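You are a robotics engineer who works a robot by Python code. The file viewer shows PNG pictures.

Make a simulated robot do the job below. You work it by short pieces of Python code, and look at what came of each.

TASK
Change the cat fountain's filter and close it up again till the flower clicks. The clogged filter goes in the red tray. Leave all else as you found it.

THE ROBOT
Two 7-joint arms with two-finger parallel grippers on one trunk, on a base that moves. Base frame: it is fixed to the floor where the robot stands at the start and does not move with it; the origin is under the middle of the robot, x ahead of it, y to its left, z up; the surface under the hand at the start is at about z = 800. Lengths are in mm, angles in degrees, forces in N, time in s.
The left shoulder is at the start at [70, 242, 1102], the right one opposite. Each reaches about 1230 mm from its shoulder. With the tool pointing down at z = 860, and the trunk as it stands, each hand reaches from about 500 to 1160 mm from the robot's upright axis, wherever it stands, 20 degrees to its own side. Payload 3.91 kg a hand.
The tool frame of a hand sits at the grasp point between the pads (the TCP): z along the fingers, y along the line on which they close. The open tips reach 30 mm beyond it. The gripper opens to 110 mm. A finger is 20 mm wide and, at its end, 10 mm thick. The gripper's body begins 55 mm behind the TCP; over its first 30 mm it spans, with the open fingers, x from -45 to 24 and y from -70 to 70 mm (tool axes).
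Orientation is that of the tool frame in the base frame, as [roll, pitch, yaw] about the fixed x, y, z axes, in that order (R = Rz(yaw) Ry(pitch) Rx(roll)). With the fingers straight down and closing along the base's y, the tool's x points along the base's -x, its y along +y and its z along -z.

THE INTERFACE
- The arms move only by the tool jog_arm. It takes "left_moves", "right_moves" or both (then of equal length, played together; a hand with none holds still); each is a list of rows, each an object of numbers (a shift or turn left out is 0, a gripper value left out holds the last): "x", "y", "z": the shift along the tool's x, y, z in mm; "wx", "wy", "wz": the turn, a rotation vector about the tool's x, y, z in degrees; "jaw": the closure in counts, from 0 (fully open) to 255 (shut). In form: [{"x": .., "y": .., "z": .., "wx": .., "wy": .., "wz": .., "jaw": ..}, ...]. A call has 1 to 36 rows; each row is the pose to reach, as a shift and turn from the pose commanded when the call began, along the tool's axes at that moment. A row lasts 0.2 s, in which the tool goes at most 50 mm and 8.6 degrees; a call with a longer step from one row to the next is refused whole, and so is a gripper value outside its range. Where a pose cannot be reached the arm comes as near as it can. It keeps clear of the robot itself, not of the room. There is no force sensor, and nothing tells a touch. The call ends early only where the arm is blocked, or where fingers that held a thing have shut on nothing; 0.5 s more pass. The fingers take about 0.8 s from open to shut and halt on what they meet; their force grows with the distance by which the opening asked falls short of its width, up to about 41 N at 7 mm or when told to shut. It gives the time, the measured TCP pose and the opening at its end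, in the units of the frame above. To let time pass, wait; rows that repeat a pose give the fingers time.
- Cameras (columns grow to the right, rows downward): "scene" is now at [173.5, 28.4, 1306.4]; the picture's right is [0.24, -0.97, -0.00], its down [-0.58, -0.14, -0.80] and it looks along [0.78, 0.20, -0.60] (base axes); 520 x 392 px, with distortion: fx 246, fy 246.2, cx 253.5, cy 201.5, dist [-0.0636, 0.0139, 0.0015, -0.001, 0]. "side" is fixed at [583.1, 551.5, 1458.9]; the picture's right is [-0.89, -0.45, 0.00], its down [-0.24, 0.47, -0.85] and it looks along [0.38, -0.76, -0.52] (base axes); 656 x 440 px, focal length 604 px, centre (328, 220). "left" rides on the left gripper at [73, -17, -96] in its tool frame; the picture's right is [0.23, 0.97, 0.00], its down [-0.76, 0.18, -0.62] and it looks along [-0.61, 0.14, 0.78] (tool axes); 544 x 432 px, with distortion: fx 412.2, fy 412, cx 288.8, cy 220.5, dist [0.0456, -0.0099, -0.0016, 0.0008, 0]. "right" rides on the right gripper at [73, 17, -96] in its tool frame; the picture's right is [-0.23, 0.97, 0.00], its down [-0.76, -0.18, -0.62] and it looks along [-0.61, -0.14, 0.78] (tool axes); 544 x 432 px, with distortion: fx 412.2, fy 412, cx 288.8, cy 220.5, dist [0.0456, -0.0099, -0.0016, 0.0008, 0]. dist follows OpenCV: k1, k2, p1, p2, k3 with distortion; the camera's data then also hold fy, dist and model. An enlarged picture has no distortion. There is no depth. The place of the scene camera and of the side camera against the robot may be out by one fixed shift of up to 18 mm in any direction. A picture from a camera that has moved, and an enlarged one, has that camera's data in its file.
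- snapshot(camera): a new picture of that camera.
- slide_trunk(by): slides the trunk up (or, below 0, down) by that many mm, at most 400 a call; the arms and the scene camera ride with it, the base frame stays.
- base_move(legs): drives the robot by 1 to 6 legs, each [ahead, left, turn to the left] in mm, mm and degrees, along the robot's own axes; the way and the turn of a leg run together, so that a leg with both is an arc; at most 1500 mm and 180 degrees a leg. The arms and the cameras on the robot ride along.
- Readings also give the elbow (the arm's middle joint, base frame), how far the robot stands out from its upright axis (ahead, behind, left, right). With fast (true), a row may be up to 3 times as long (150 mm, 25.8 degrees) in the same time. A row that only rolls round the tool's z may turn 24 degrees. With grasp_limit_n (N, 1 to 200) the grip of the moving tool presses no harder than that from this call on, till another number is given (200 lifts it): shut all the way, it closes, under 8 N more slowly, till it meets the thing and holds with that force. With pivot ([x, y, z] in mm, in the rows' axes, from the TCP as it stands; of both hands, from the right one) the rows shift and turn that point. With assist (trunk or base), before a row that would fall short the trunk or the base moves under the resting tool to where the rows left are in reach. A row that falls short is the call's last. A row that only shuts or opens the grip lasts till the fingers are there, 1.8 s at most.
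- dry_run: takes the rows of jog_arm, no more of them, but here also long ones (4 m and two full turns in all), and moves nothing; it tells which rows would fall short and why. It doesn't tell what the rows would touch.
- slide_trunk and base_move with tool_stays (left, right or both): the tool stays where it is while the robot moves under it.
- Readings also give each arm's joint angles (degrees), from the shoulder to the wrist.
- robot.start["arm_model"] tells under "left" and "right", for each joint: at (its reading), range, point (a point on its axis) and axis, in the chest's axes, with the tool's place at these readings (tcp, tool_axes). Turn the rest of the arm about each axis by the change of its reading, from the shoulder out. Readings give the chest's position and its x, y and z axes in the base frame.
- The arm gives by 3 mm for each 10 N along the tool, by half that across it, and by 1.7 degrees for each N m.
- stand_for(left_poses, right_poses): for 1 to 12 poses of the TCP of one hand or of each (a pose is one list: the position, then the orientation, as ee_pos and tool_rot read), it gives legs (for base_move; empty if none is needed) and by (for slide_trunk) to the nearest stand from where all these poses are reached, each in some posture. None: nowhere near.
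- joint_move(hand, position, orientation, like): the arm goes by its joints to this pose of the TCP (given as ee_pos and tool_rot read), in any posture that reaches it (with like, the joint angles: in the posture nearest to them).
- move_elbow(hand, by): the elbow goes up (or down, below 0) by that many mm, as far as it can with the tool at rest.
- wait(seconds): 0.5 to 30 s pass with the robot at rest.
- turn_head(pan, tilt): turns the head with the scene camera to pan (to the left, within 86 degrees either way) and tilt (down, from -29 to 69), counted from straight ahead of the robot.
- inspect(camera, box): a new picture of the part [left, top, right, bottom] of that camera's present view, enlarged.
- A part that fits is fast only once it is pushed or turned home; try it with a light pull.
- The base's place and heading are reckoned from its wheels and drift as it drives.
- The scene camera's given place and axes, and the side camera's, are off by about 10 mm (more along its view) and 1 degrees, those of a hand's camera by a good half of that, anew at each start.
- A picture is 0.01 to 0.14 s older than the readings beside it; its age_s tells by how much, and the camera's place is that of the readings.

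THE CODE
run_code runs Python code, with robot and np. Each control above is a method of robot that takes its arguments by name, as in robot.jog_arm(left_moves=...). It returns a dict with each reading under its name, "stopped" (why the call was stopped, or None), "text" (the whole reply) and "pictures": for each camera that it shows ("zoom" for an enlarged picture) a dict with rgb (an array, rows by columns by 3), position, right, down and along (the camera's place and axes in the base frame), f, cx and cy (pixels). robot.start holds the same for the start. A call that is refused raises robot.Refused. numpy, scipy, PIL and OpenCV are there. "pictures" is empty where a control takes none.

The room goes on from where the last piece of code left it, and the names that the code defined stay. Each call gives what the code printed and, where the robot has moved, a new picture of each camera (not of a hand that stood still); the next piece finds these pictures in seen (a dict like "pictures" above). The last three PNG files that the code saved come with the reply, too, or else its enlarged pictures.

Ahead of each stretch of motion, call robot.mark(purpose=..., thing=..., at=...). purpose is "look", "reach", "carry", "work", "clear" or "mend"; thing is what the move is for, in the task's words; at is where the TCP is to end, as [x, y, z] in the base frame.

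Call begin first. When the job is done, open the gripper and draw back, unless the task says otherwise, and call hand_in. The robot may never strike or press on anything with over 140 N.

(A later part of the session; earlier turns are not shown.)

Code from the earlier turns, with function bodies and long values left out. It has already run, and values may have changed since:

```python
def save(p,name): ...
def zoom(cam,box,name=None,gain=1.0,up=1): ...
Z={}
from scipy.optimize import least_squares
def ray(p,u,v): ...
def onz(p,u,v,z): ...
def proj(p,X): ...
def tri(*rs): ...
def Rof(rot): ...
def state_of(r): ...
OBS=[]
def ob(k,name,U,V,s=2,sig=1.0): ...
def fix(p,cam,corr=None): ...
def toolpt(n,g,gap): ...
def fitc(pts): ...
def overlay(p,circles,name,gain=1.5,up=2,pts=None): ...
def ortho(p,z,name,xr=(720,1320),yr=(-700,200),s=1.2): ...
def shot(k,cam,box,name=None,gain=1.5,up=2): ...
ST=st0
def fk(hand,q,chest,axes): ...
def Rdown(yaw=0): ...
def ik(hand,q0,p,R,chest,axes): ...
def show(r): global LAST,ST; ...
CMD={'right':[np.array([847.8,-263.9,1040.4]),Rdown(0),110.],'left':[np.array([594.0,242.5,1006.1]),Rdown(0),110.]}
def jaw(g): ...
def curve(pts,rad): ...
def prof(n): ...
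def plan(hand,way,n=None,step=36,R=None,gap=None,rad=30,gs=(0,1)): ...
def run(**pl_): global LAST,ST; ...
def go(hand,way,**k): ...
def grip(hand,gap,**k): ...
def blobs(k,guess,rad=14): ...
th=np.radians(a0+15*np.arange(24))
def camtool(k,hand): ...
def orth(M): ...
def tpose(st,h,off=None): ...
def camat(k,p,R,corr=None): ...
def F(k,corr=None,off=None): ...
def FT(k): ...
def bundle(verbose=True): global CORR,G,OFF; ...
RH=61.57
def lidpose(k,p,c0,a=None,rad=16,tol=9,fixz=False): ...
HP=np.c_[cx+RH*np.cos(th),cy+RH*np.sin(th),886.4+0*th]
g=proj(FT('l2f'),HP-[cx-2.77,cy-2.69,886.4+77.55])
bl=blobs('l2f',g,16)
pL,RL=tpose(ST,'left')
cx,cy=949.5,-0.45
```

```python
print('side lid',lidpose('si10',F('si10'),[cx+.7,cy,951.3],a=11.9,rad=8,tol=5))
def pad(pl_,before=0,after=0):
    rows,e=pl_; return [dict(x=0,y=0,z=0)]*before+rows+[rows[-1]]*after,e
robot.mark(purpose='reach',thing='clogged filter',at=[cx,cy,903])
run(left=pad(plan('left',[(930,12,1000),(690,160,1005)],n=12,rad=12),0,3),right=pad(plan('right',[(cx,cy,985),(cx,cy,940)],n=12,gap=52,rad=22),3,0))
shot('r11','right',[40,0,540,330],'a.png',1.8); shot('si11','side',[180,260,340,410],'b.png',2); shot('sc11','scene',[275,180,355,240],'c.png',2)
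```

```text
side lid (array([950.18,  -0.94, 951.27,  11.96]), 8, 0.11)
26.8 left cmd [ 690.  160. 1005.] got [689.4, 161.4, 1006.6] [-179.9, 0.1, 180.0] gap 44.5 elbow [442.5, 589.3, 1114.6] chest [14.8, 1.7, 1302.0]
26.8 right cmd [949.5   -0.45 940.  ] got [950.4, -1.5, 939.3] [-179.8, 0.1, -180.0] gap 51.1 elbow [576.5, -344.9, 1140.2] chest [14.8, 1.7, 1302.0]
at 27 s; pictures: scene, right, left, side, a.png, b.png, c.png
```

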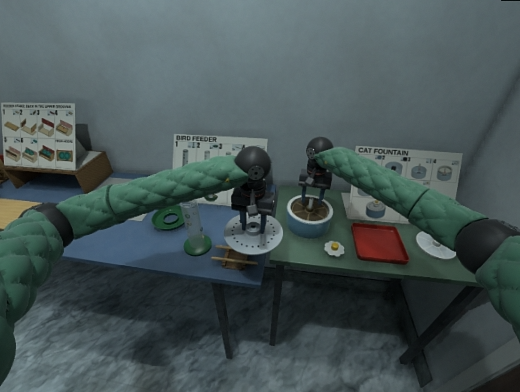

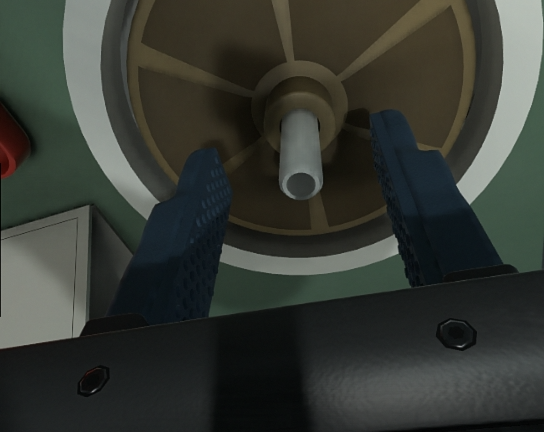

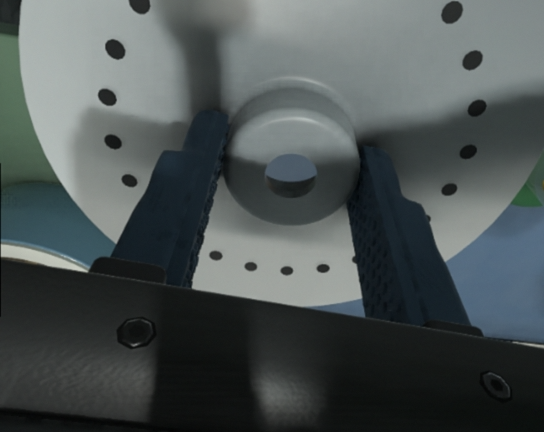

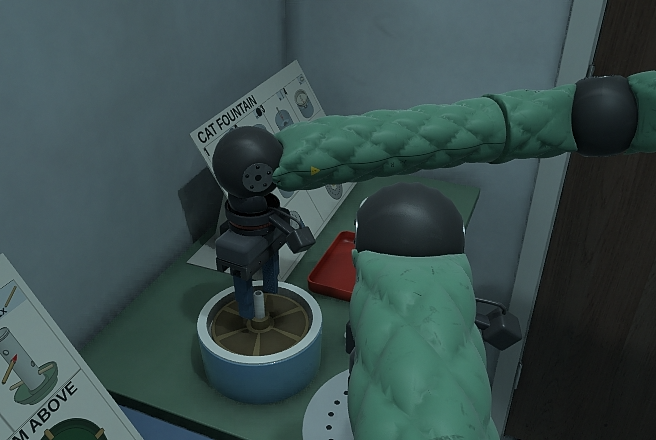

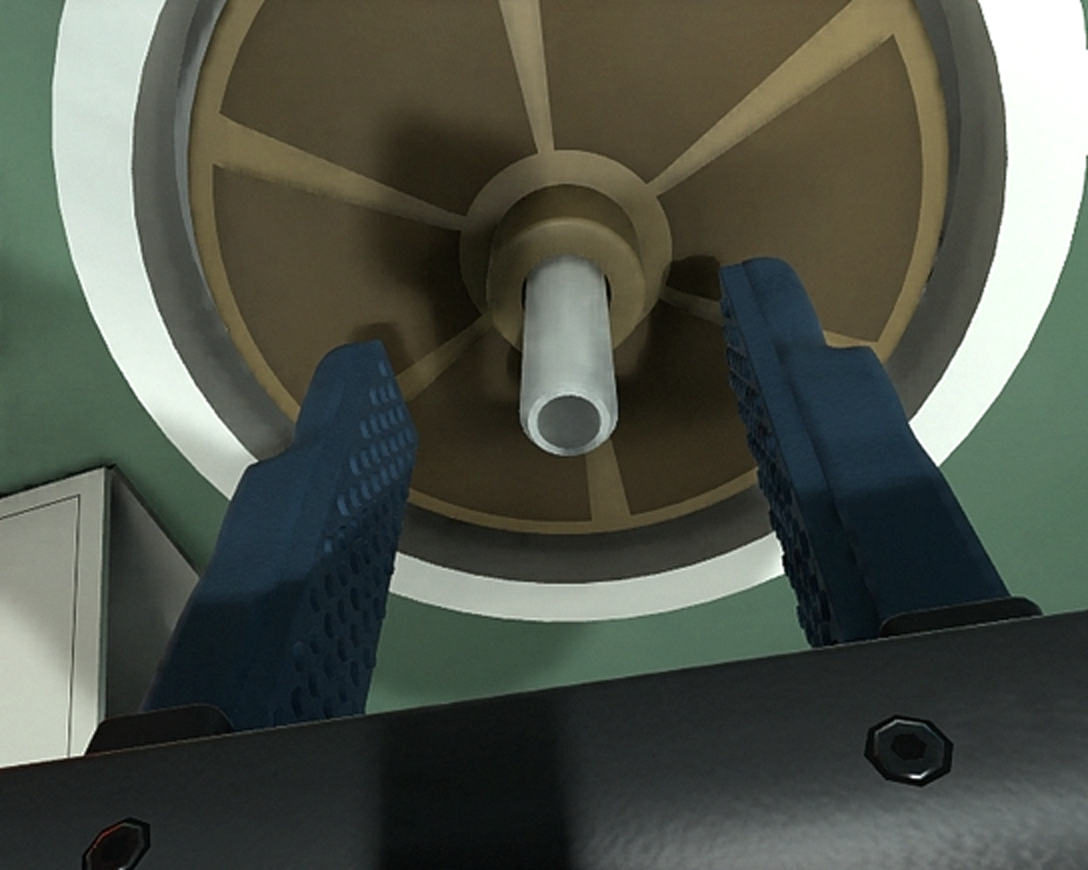

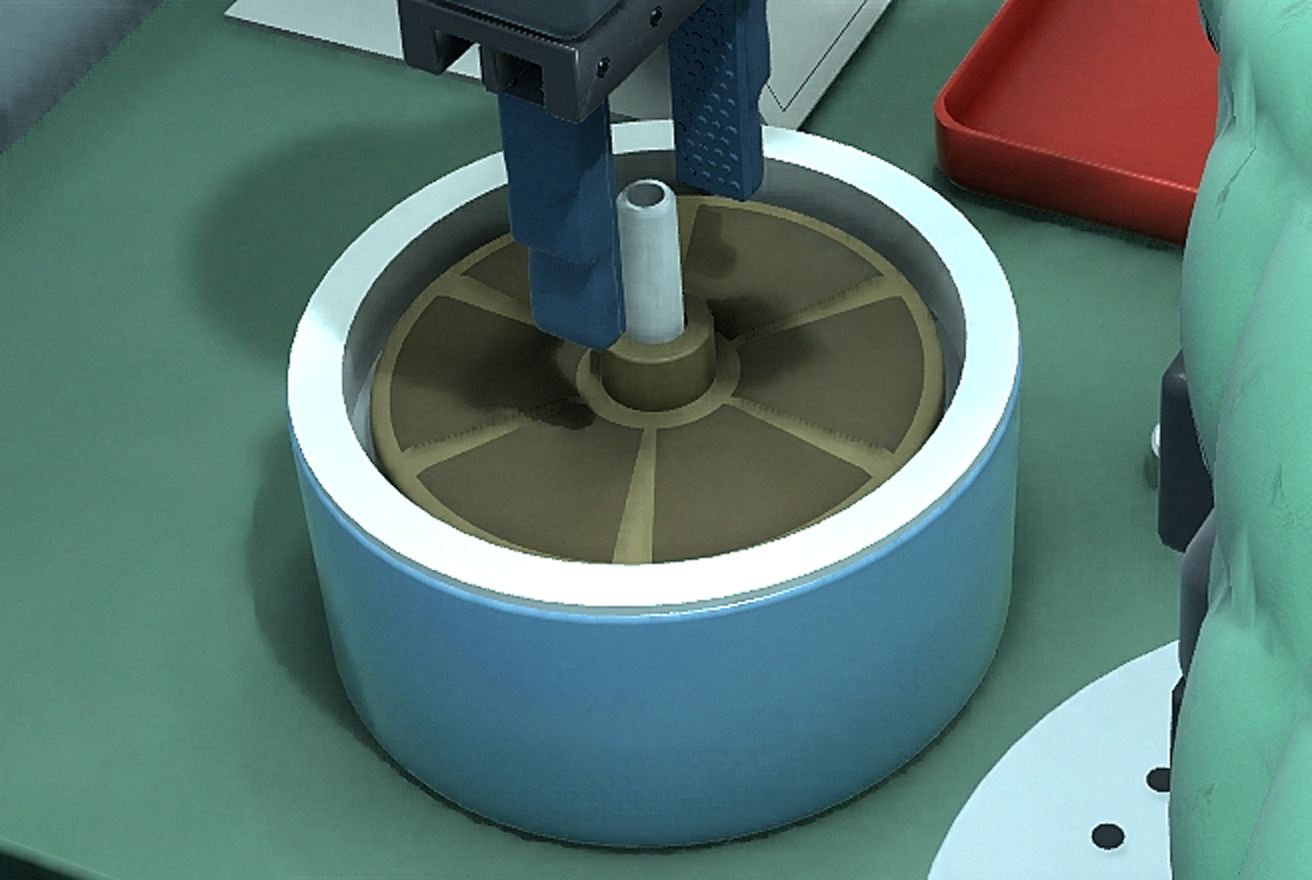

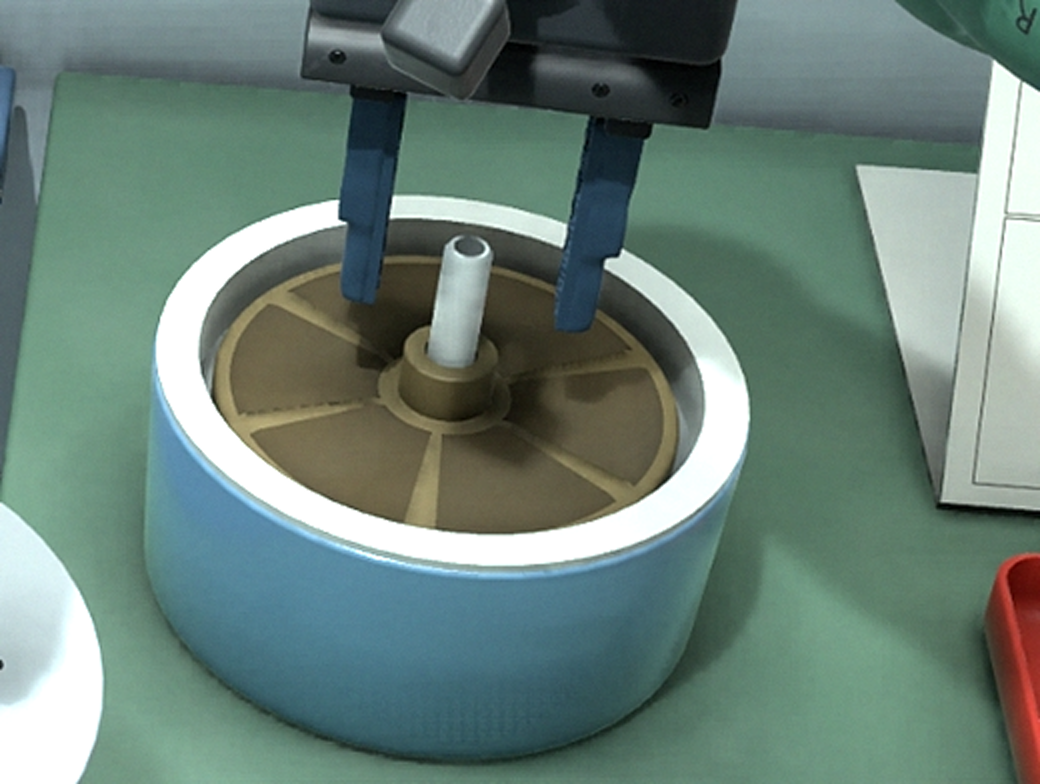

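```python
from scipy.ndimage import map_coordinates,gaussian_filter
def edges(k,p,c,r,sign,w=3.0,thr=6,n=120,ang=None):
    im=gaussian_filter(np.asarray(Z[k]['rgb']).astype(float).mean(2),.8); out=[]
    rs=np.linspace(r-w,r+w,49)
    for t in np.linspace(0,360,n,endpoint=False):
        if ang and not any(a<=t<=b for a,b in ang): continue
        t=np.radians(t); q=proj(p,np.c_[c[0]+rs*np.cos(t),c[1]+rs*np.sin(t),c[2]+0*rs])
        if q.min()<2 or q[:,0].max()>im.shape[1]-2 or q[:,1].max()>im.shape[0]-2: continue
        v=map_coordinates(im,[q[:,1]-.5,q[:,0]-.5],order=3,prefilter=False); g=np.gradient(v)/np.linalg.norm(np.gradient(q,axis=0),axis=1); g=np.abs(g) if sign==0 else g*sign
        i=np.argmax(g)
        if 1<i<47 and g[i]>thr: out.append(q[i])
    return np.array(out)
def ringfit(k,p,c,rings,free='xyz',w=3.0,thr=4,ang=None):
    # rings: (radius, dz, sign)
    c=np.array(c,float); rr=np.array([a[0] for a in rings],float)
    for it in range(2):
        E=[edges(k,p,c+[0,0,a[1]],r,a[2],w if it==0 else 1.2,thr,ang=ang) for a,r in zip(rings,rr)]
        D=[np.array([ray(p,*e)[1] for e in e_]).reshape(-1,3) for e_ in E]; o=np.array(p['position'])
        def un(x): return np.r_[x[:2],x[2] if 'z' in free else c[2]],(x[3:] if 'r' in free else rr)
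        def f(x):
            cc,r_=un(x); return np.concatenate([np.linalg.norm((o+d*((cc[2]+a[1]-o[2])/d[:,2:]))[:,:2]-cc[:2],axis=1)-r for d,a,r in zip(D,rings,r_)])
        s=least_squares(f,np.r_[c,rr],loss='soft_l1',f_scale=.2); s=least_squares(f,s.x,loss='cauchy',f_scale=.15); c,rr=un(s.x)
    return c,rr,[len(e) for e in E],round(float(np.median(np.abs(s.fun))),2)
print('rim side',ringfit('si11',F('si11'),[cx,cy,883],[(86.5,0,-1),(74,0,1)],'xyr'))
print('rim scene',ringfit('sc11',F('sc11'),[cx,cy,883],[(86.5,0,-1),(74,0,1)],'xyr'))
print('tube',onz(F('si11'),646.5/2,193.5/2,928.25))
for z in (870,872,874):
  print('disc side',ringfit('si11',F('si11'),[cx,cy,z],[(63.5,0,1),(19.5,0,-1)],'xyr',thr=2))
print('new filter',ringfit('siN',F('siN'),[935.5,-481.5,813],[(63.5,0,0)],'xyr',w=2,thr=1))
overlay(F('si11'),[(cx,cy,888,13.3),(cx,cy,872,13.5),(cx,cy,872,63.5),(cx,cy,883,74)],'b.png',2.2)
```

```text
rim side (array([949.6 ,   0.02, 883.  ]), array([87.36, 74.79]), [109, 107], 0.09)
rim scene (array([950.2 ,  -0.24, 883.  ]), array([87.62, 75.01]), [112, 114], 0.06)
tube [949.72  -0.19 928.25]
disc side (array([951.68,  -2.94, 870.  ]), array([64.86, 19.94]), [88, 84], 0.07)
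disc side (array([950.37,  -1.07, 872.  ]), array([64.63, 19.87]), [88, 85], 0.07)
disc side (array([949.07,   0.79, 874.  ]), array([64.41, 19.81]), [88, 84], 0.07)
new filter (array([ 935.97, -482.86,  813.  ]), array([64.67]), [99], 0.1)
at 27 s; pictures: b.png
```

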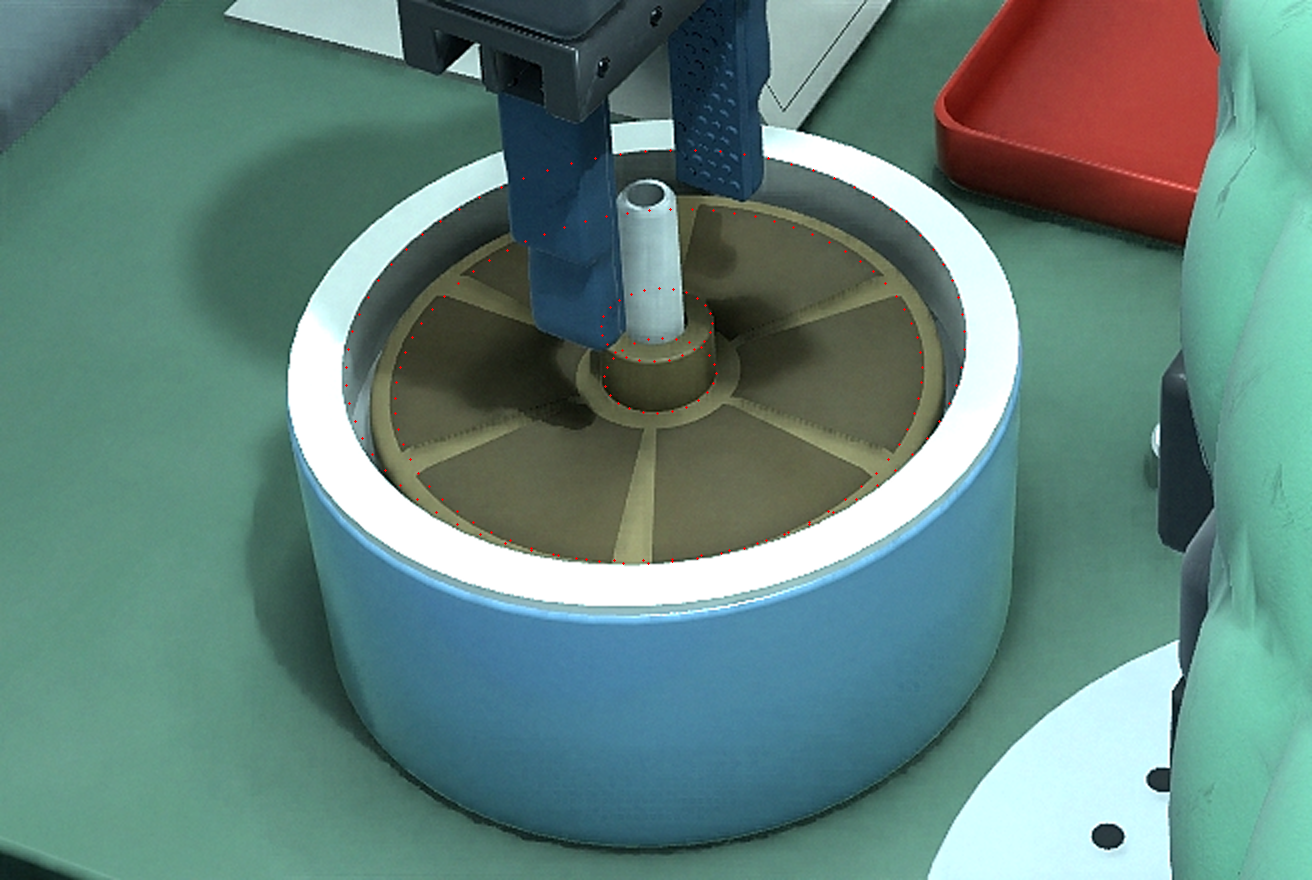

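```python
cx,cy=949.7,-0.2
RIM=[(87.4,0,-1),(74.8,0,1)]; DISC=[(64.55,0,1),(19.85,0,-1)]
c=ringfit('r11',FT('r11'),[0,1,883-940],RIM); print('rim rel',c, 'tcp',np.array([cx,cy,882.8])-c[0])
print('disc rel',ringfit('r11',FT('r11'),c[0]-[0,0,10],DISC,thr=2))
print('tube rel',onz(FT('r11'),569/2,422/2,c[0][2]+45.4))
tc=np.array([cx,cy,882.8])-c[0]
assert np.abs(tc-CMD['right'][0]).max()<2.5
CMD['right'][0]=(CMD['right'][0]+tc)/2
robot.mark(purpose='reach',thing='clogged filter',at=[cx,cy,905])
go('right',[(cx,cy,905)],n=4)
grip('right',0)
shot('r12','right',[0,0,544,330],'a.png',1.8); shot('si12','side',[180,260,340,410],'b.png',2)
c=ringfit('r12',FT('r12'),[0,0,883-905],RIM); print('rim rel',c)
print('disc rel',ringfit('r12',FT('r12'),c[0]-[0,0,10],DISC,thr=2))
print('disc side',ringfit('si12',F('si12'),[cx,cy,873],DISC,'xy',thr=2))
```

```text
rim rel (array([ -0.32,   1.51, -57.1 ]), array([87.4, 74.8]), [55, 66], 0.05) tcp [950.02  -1.71 939.9 ]
disc rel (array([ -0.02,   1.43, -67.14]), array([64.55, 19.85]), [62, 89], 0.05)
tube rel [ -0.13   1.44 -11.7 ]
28.1 right cmd [949.7  -0.2 905. ] got [949.0, -1.4, 904.2] [-179.8, 0.0, 179.9] gap 51.1 elbow [571.6, -342.5, 1125.2] chest [14.8, 1.9, 1302.1]
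29.0 right cmd [949.7  -0.2 905. ] got [949.4, -1.3, 904.0] [-179.8, 0.0, -179.9] gap 26.8 elbow [573.3, -344.0, 1128.2] chest [14.8, 1.8, 1302.0]
rim rel (array([  1.08,   0.95, -21.92]), array([87.4, 74.8]), [35, 49], 0.05)
disc rel (array([  1.24,  -0.06, -31.86]), array([64.55, 19.85]), [60, 36], 0.05)
disc side (array([949.76,  -1.36, 873.  ]), array([64.55, 19.85]), [79, 39], 0.11)
at 29 s; pictures: scene, right, side, a.png, b.png
```

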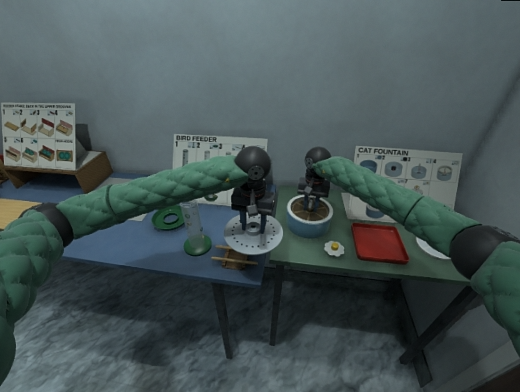

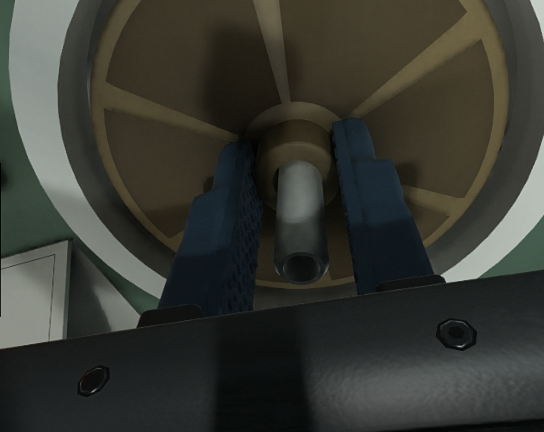

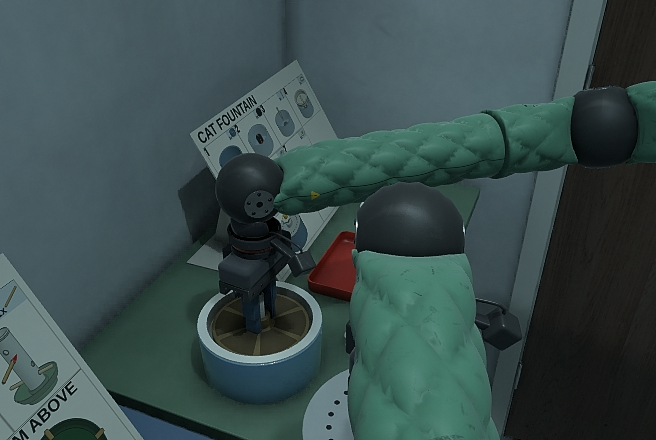

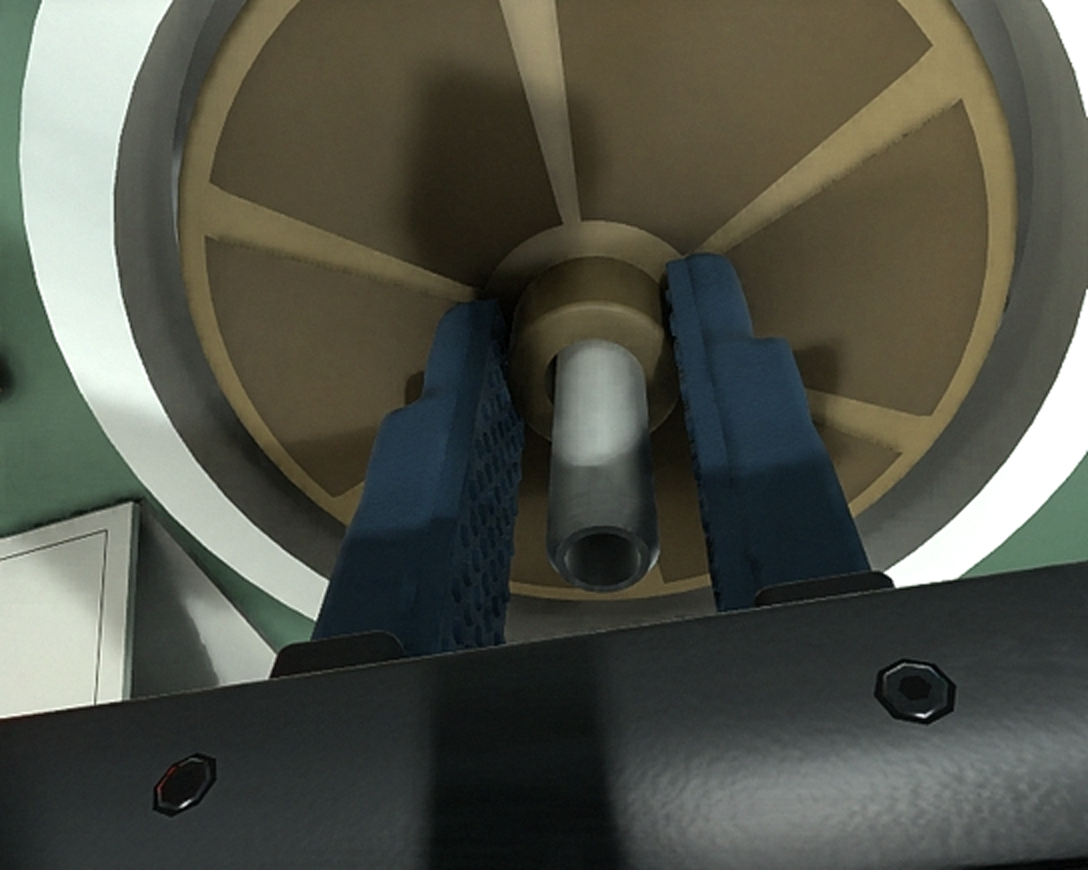

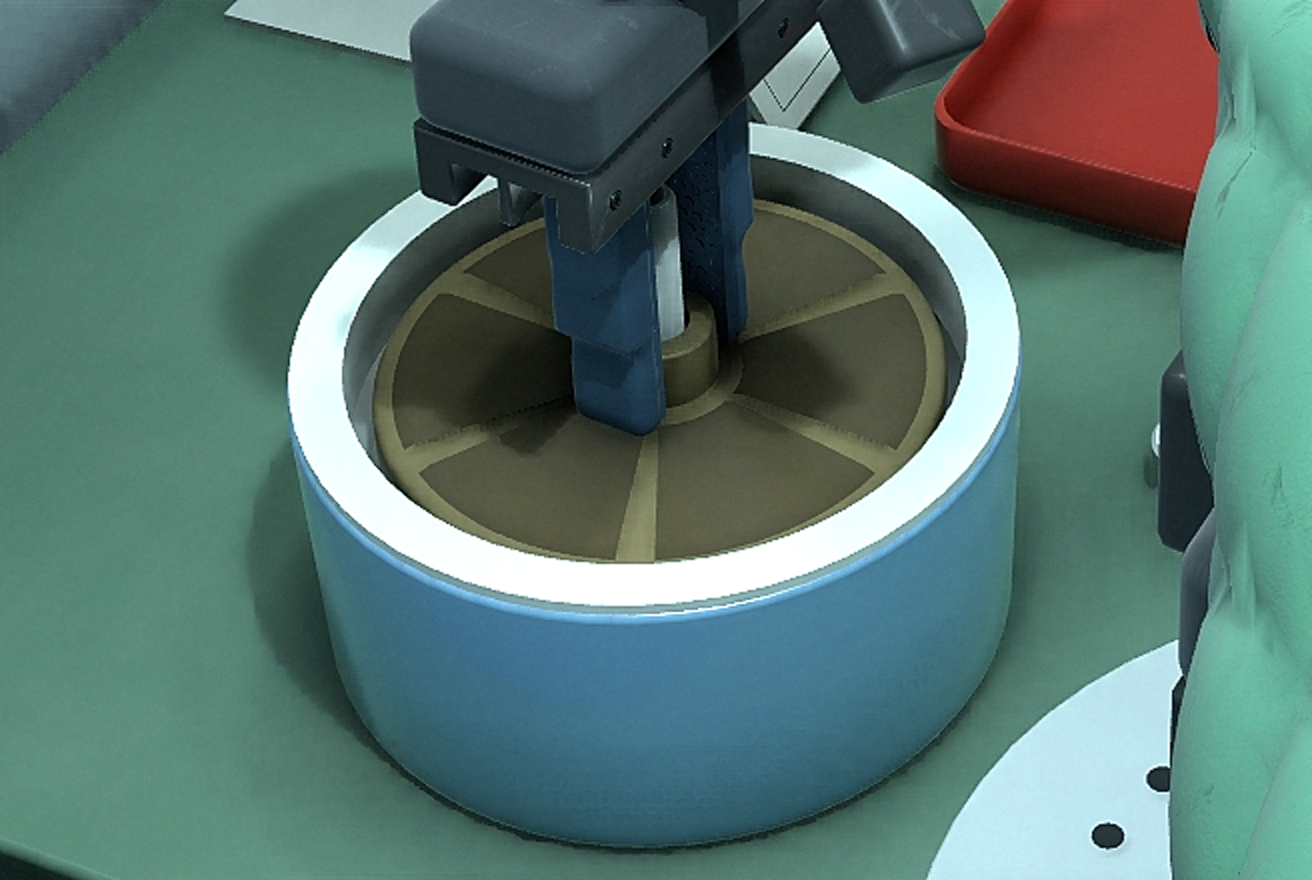

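```python
CMD['right'][0]=np.array([948.7,-1.15,904.7])
robot.mark(purpose='carry',thing='clogged filter',at=[948.6,-.2,990])
go('right',[(948.6,-.2,909),(948.6,-.2,990)],n=8,rad=2)
shot('r13','right',[0,0,544,330],'a.png',1.8); shot('si13','side',[170,230,340,410],'b.png',2)
print('disc rel',ringfit('r13',FT('r13'),[1.2,0,-31.9],DISC,thr=2))
print('disc side',ringfit('si13',F('si13'),[cx,cy,958],DISC,'xyz',thr=2))
print('rim side',ringfit('si13',F('si13'),[cx,cy,882.8],RIM,'xy'))
p=F('siWall'); tc_=np.array([onz(p,u/2,v/2,821) for u,v in [(503,335),(728,388),(660,538),(405,470)]]); print(tc_,tc_.mean(0))
```

```text
31.0 right cmd [948.6  -0.2 990. ] got [951.2, 3.6, 990.2] [-179.7, 0.0, 180.0] gap 26.8 elbow [581.6, -349.7, 1162.1] chest [14.8, 1.8, 1301.7]
disc rel (array([  1.25,  -0.06, -31.88]), array([64.55, 19.85]), [59, 46], 0.06)
disc side (array([951.71,   0.83, 957.39]), array([64.55, 19.85]), [90, 42], 0.1)
rim side (array([949.71,  -0.36, 882.8 ]), array([87.4, 74.8]), [87, 86], 0.1)
[[ 987.15 -351.26  821.  ]
 [ 815.27 -362.83  821.  ]
 [ 799.29 -186.68  821.  ]
 [ 972.76 -173.64  821.  ]] [ 893.62 -268.6   821.  ]
at 31 s; pictures: scene, right, side, a.png, b.png
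```

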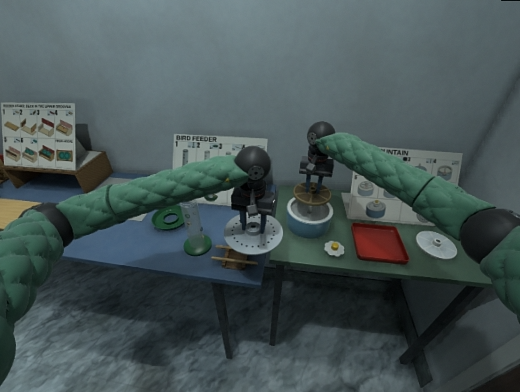

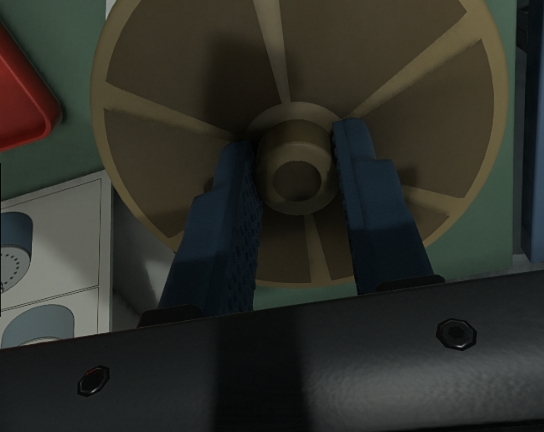

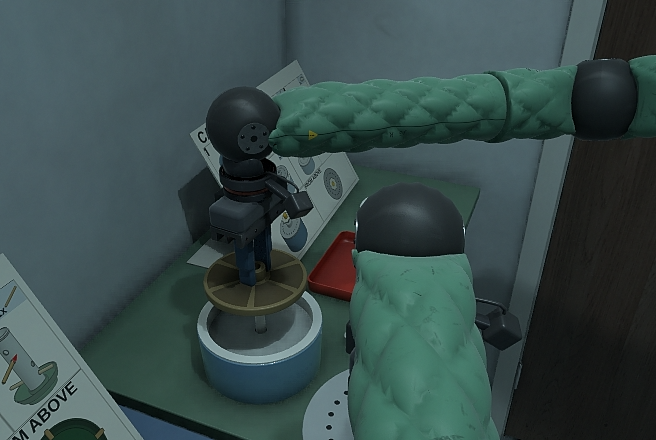

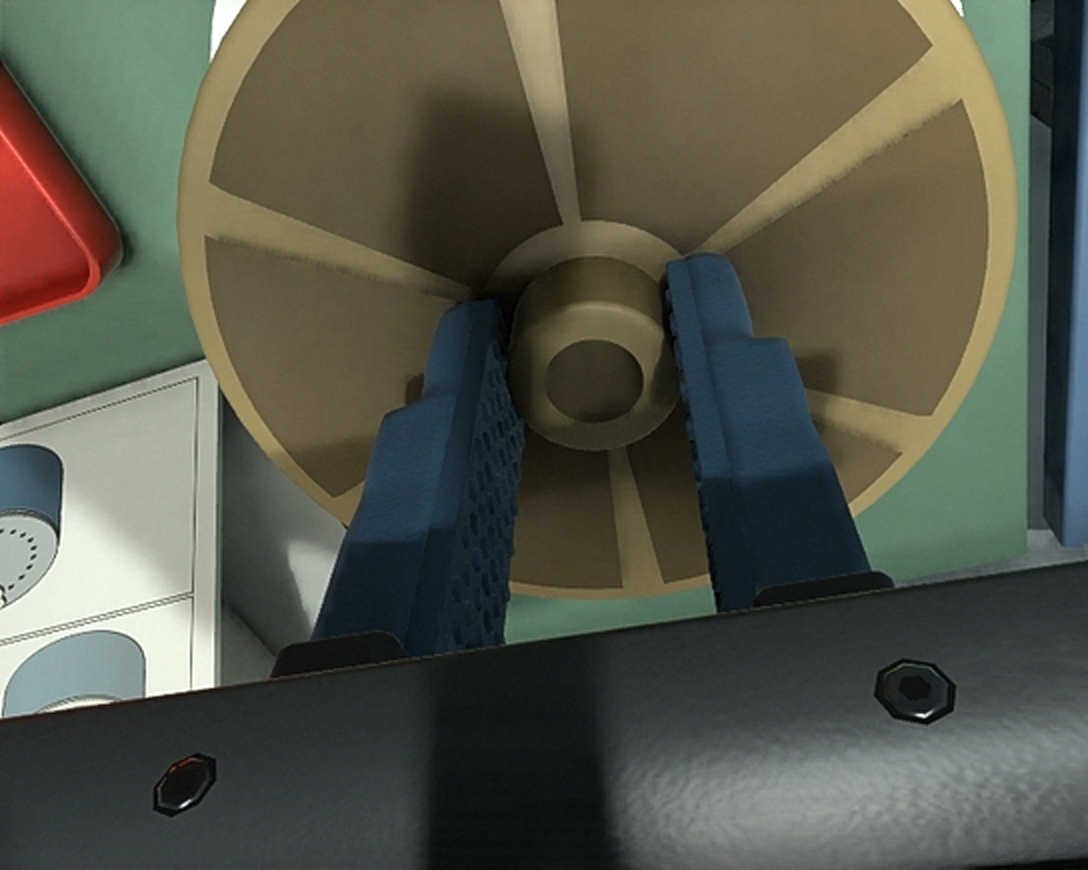

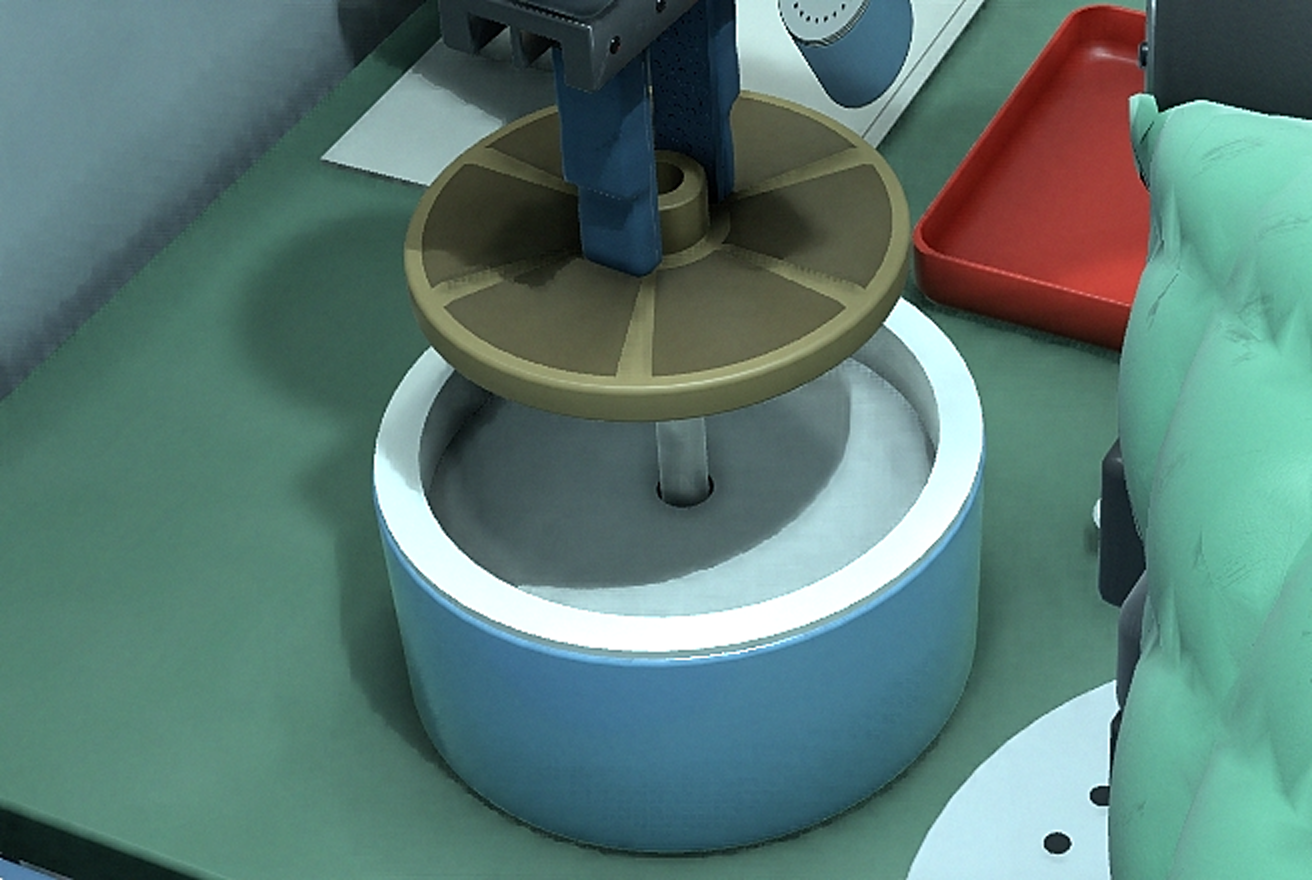

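```python
CMD['right'][0]=np.array([949.4,0.2,989.7])
TR=np.array([892.5,-268.5,848.0])
robot.mark(purpose='carry',thing='clogged filter',at=TR.tolist())
go('right',[(TR[0]+4,TR[1]+18,985),(TR[0],TR[1],900),TR],n=14,rad=60)
shot('r14','right',[0,0,544,330],'a.png',1.5); shot('sc14','scene',[340,205,420,270],'b.png',2)
print('disc rel',ringfit('r14',FT('r14'),[1.2,0,-31.9],DISC,thr=2))
print('disc scene',ringfit('sc14',F('sc14'),TR+[1.2,0,-31.9],DISC,'xy',thr=2)); print(LAST['stands out'])
```

```text
34.9 right cmd [ 892.5 -268.5  848. ] got [892.0, -266.5, 848.1] [-179.8, 0.0, -179.9] gap 26.8 elbow [470.1, -548.7, 1105.7] chest [12.2, -0.4, 1300.7]
disc rel (array([  1.24,  -0.06, -31.86]), array([64.55, 19.85]), [59, 53], 0.05)
disc scene (array([ 894.96, -267.65,  816.1 ]), array([64.55, 19.85]), [96, 38], 0.19)
[950.0, 270.0, 683.0, 643.0]
at 35 s; pictures: scene, right, side, a.png, b.png
```

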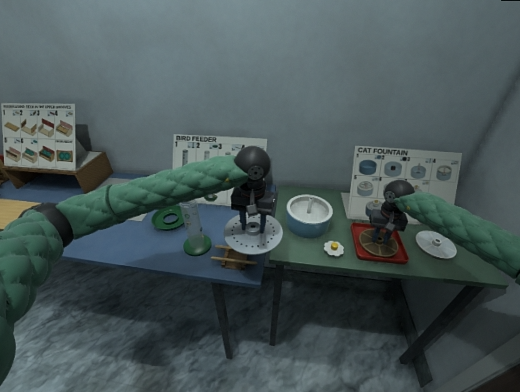

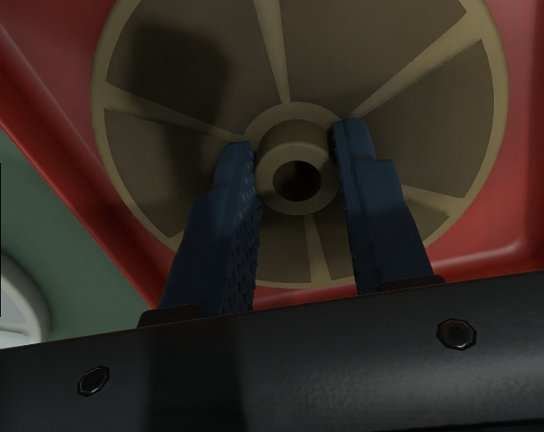

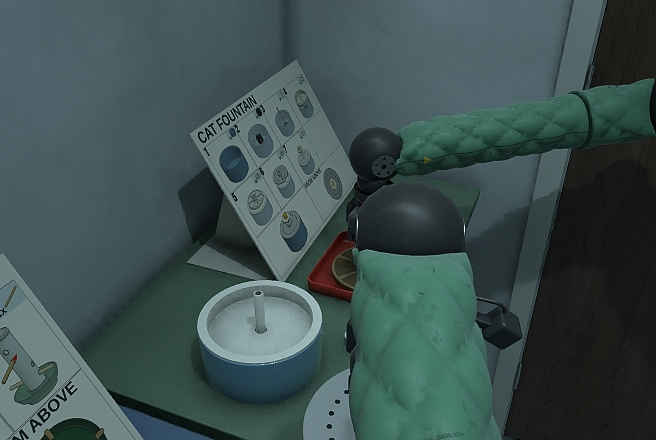

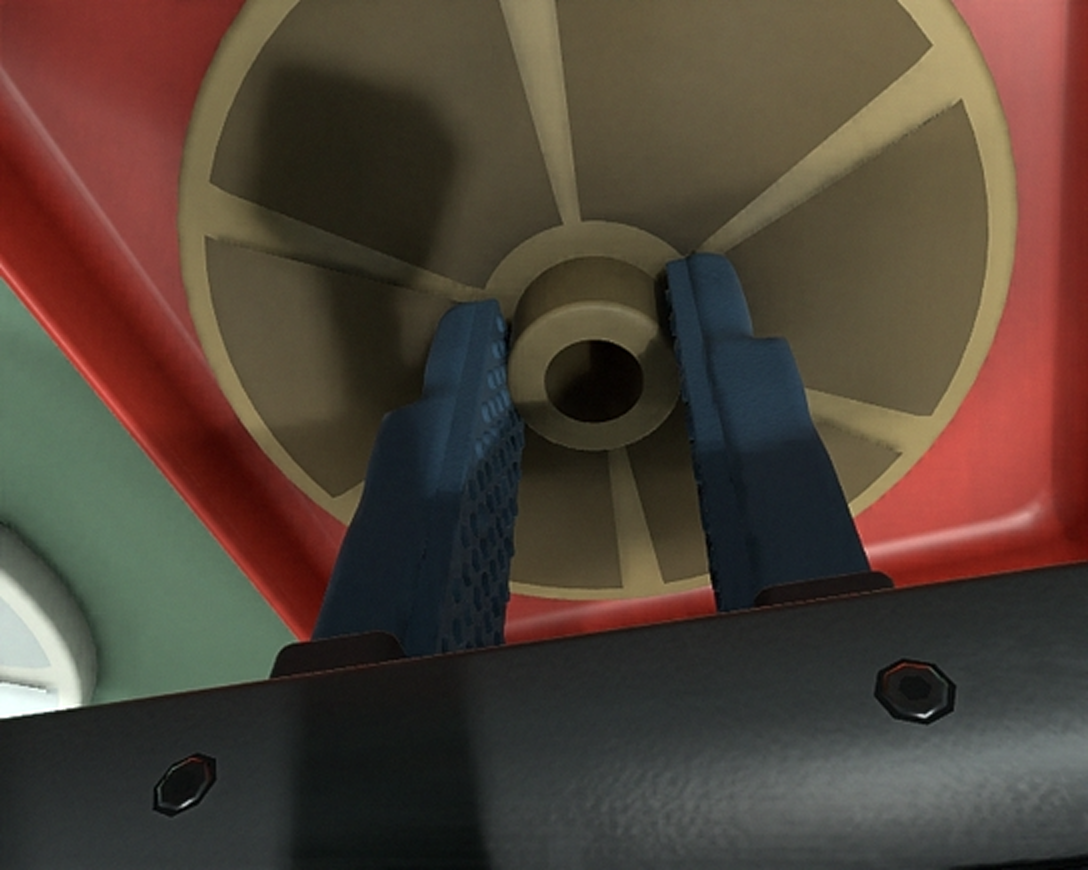

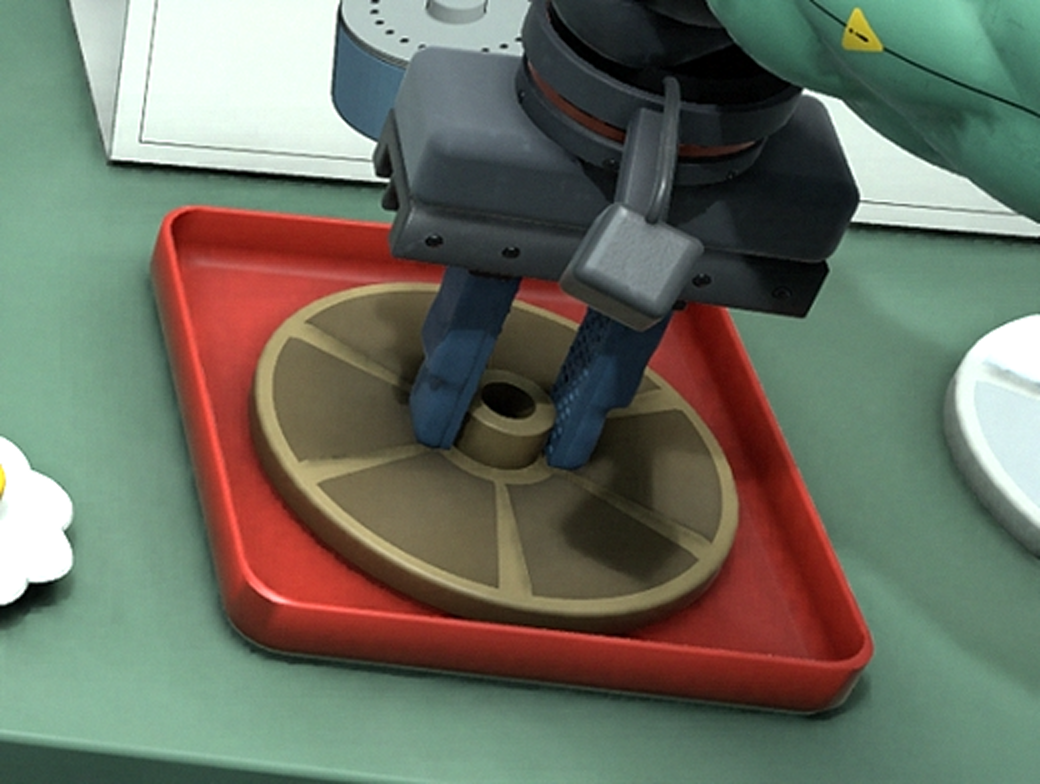

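```python
robot.mark(purpose='clear',thing='clogged filter',at=TR.tolist())
grip('right',50)
shot('r15','right',[0,0,544,330]); print('disc rel',ringfit('r15',FT('r15'),[1.2,0,-32.5],DISC,thr=2))
NF=np.array([935.5,-482.0,845.5])
pl_=plan('right',[(TR[0],TR[1],905),(NF[0],NF[1],905),(NF[0],NF[1],872)],n=11,rad=28)
d=robot.dry_run(right_moves=pl_[0]); print(d['text'])
assert 'every row is in reach' in d['text']
robot.mark(purpose='reach',thing='fresh filter',at=NF.tolist())
run(right=pl_); print(LAST['stands out'],LAST['right_joint angles'])
shot('r16','right',[0,0,544,330],'a.png',1.2); shot('sc16','scene',[400,205,480,270],'b.png',1.6)
DISC0=[(64.55,0,0),(19.85,0,0)]
print('disc rel',ringfit('r16',FT('r16'),[0,0,813.5-872],DISC0+[(7.6,16,1)],thr=1,w=2.5))
```

```text
35.5 right cmd [ 892.5 -268.5  848. ] got [891.3, -268.0, 847.6] [-179.8, -0.1, -179.9] gap 49.7 elbow [471.3, -546.9, 1106.4] chest [12.1, -0.4, 1300.7]
disc rel (array([  1.14,  -0.55, -33.58]), array([64.55, 19.85]), [64, 76], 0.05)
every row is in reach
38.8 right cmd [ 935.5 -482.   872. ] got [936.1, -482.2, 871.5] [-179.8, -0.1, -179.9] gap 49.7 elbow [444.8, -601.4, 1140.7] chest [14.2, -1.2, 1301.2]
[988.0, 270.0, 682.0, 691.0] [65.2, 45.1, -71.6, 65.2, -106.2, 82.7, -161.6]
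disc rel (array([  1.43,  -2.96, -60.72]), array([64.55, 19.85,  7.6 ]), [70, 84, 120], 0.1)
at 39 s; pictures: scene, right, side, a.png, b.png
```

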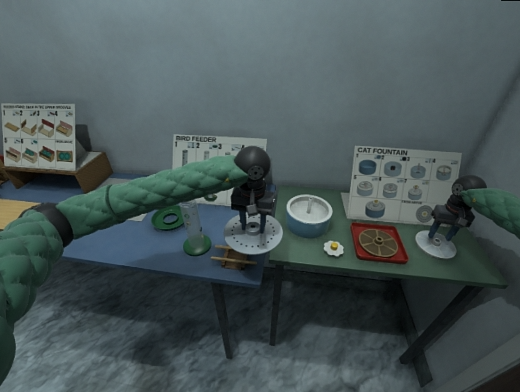

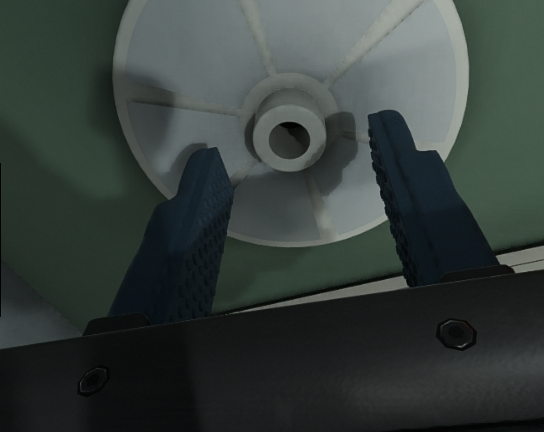

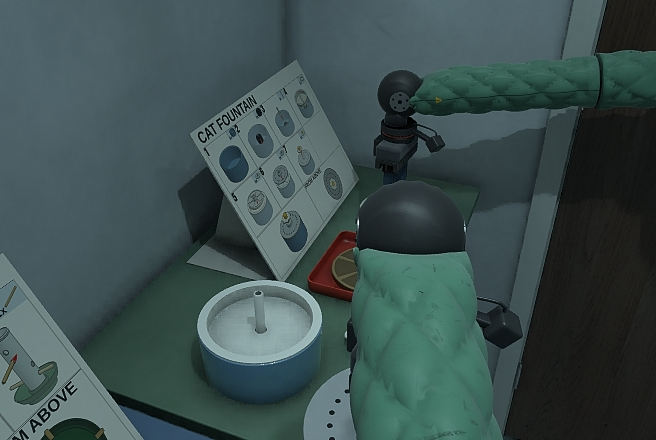

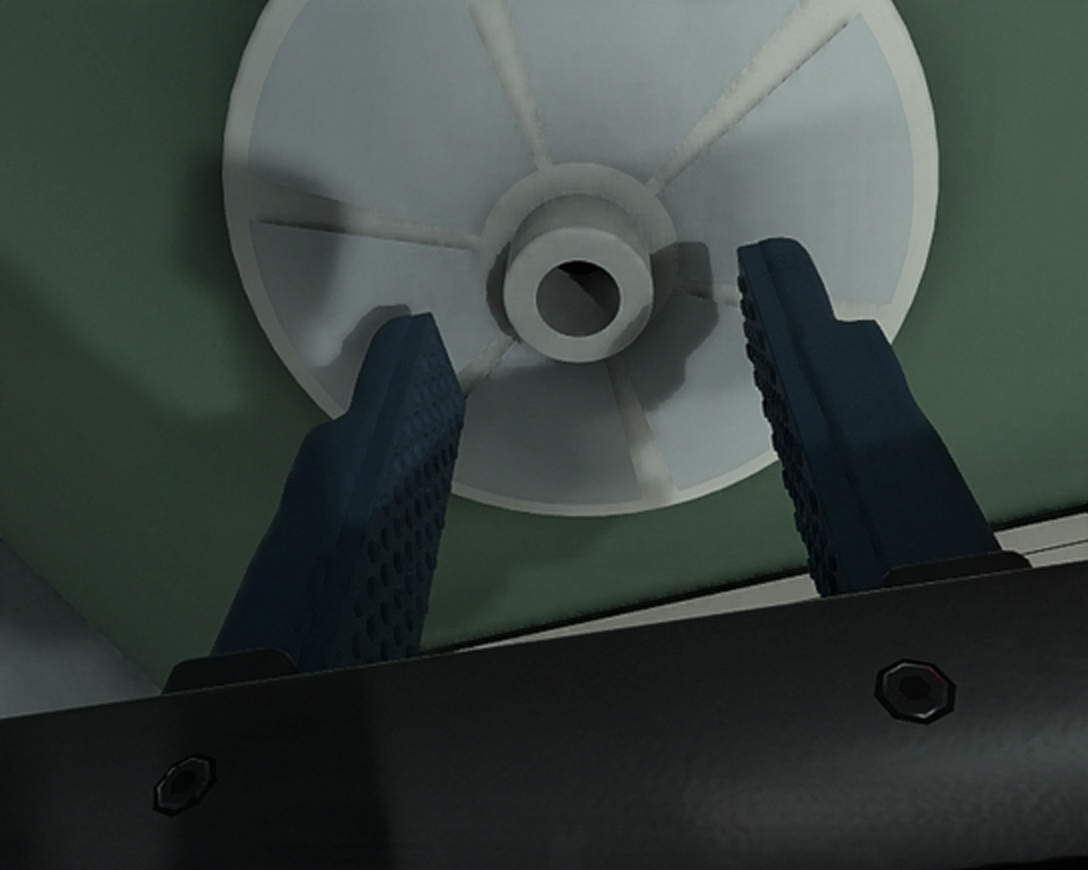

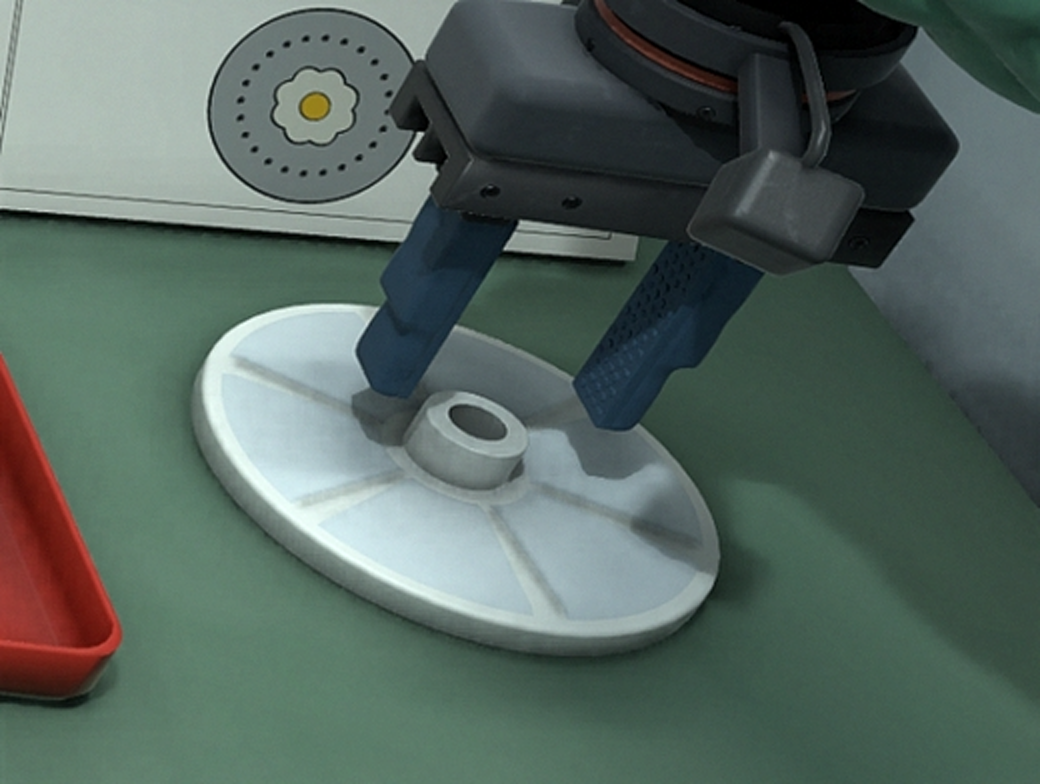

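```python
NF=CMD['right'][0]+[1.4,-2.9,-28.6]
robot.mark(purpose='reach',thing='fresh filter',at=NF.tolist())
go('right',[NF+[0,0,12],NF],n=4,rad=6)
grip('right',0)
shot('r17','right',[0,0,544,330],'a.png',1.2)
NEW=DISC0+[(7.6,16,1)]
print('disc rel',ringfit('r17',FT('r17'),[0,0,-32],NEW,thr=1,w=2.5))
print('old ref',ringfit('r13',FT('r13'),[1,0,-32],NEW,thr=1,w=2.5))
```

```text
40.0 right cmd [ 936.9 -484.9  843.4] got [936.6, -482.8, 842.7] [-179.8, -0.1, -179.9] gap 49.7 elbow [446.1, -595.5, 1128.2] chest [14.2, -1.2, 1301.2]
41.0 right cmd [ 936.9 -484.9  843.4] got [936.5, -483.1, 843.0] [-179.9, -0.2, -180.0] gap 26.6 elbow [446.1, -595.5, 1128.2] chest [14.3, -1.2, 1301.2]
disc rel (array([  1.  ,  -0.16, -32.18]), array([64.55, 19.85,  7.6 ]), [67, 91, 120], 0.1)
old ref (array([  1.21,  -0.05, -31.83]), array([64.55, 19.85,  7.6 ]), [63, 85, 120], 0.15)
at 41 s; pictures: scene, right, side, a.png
```

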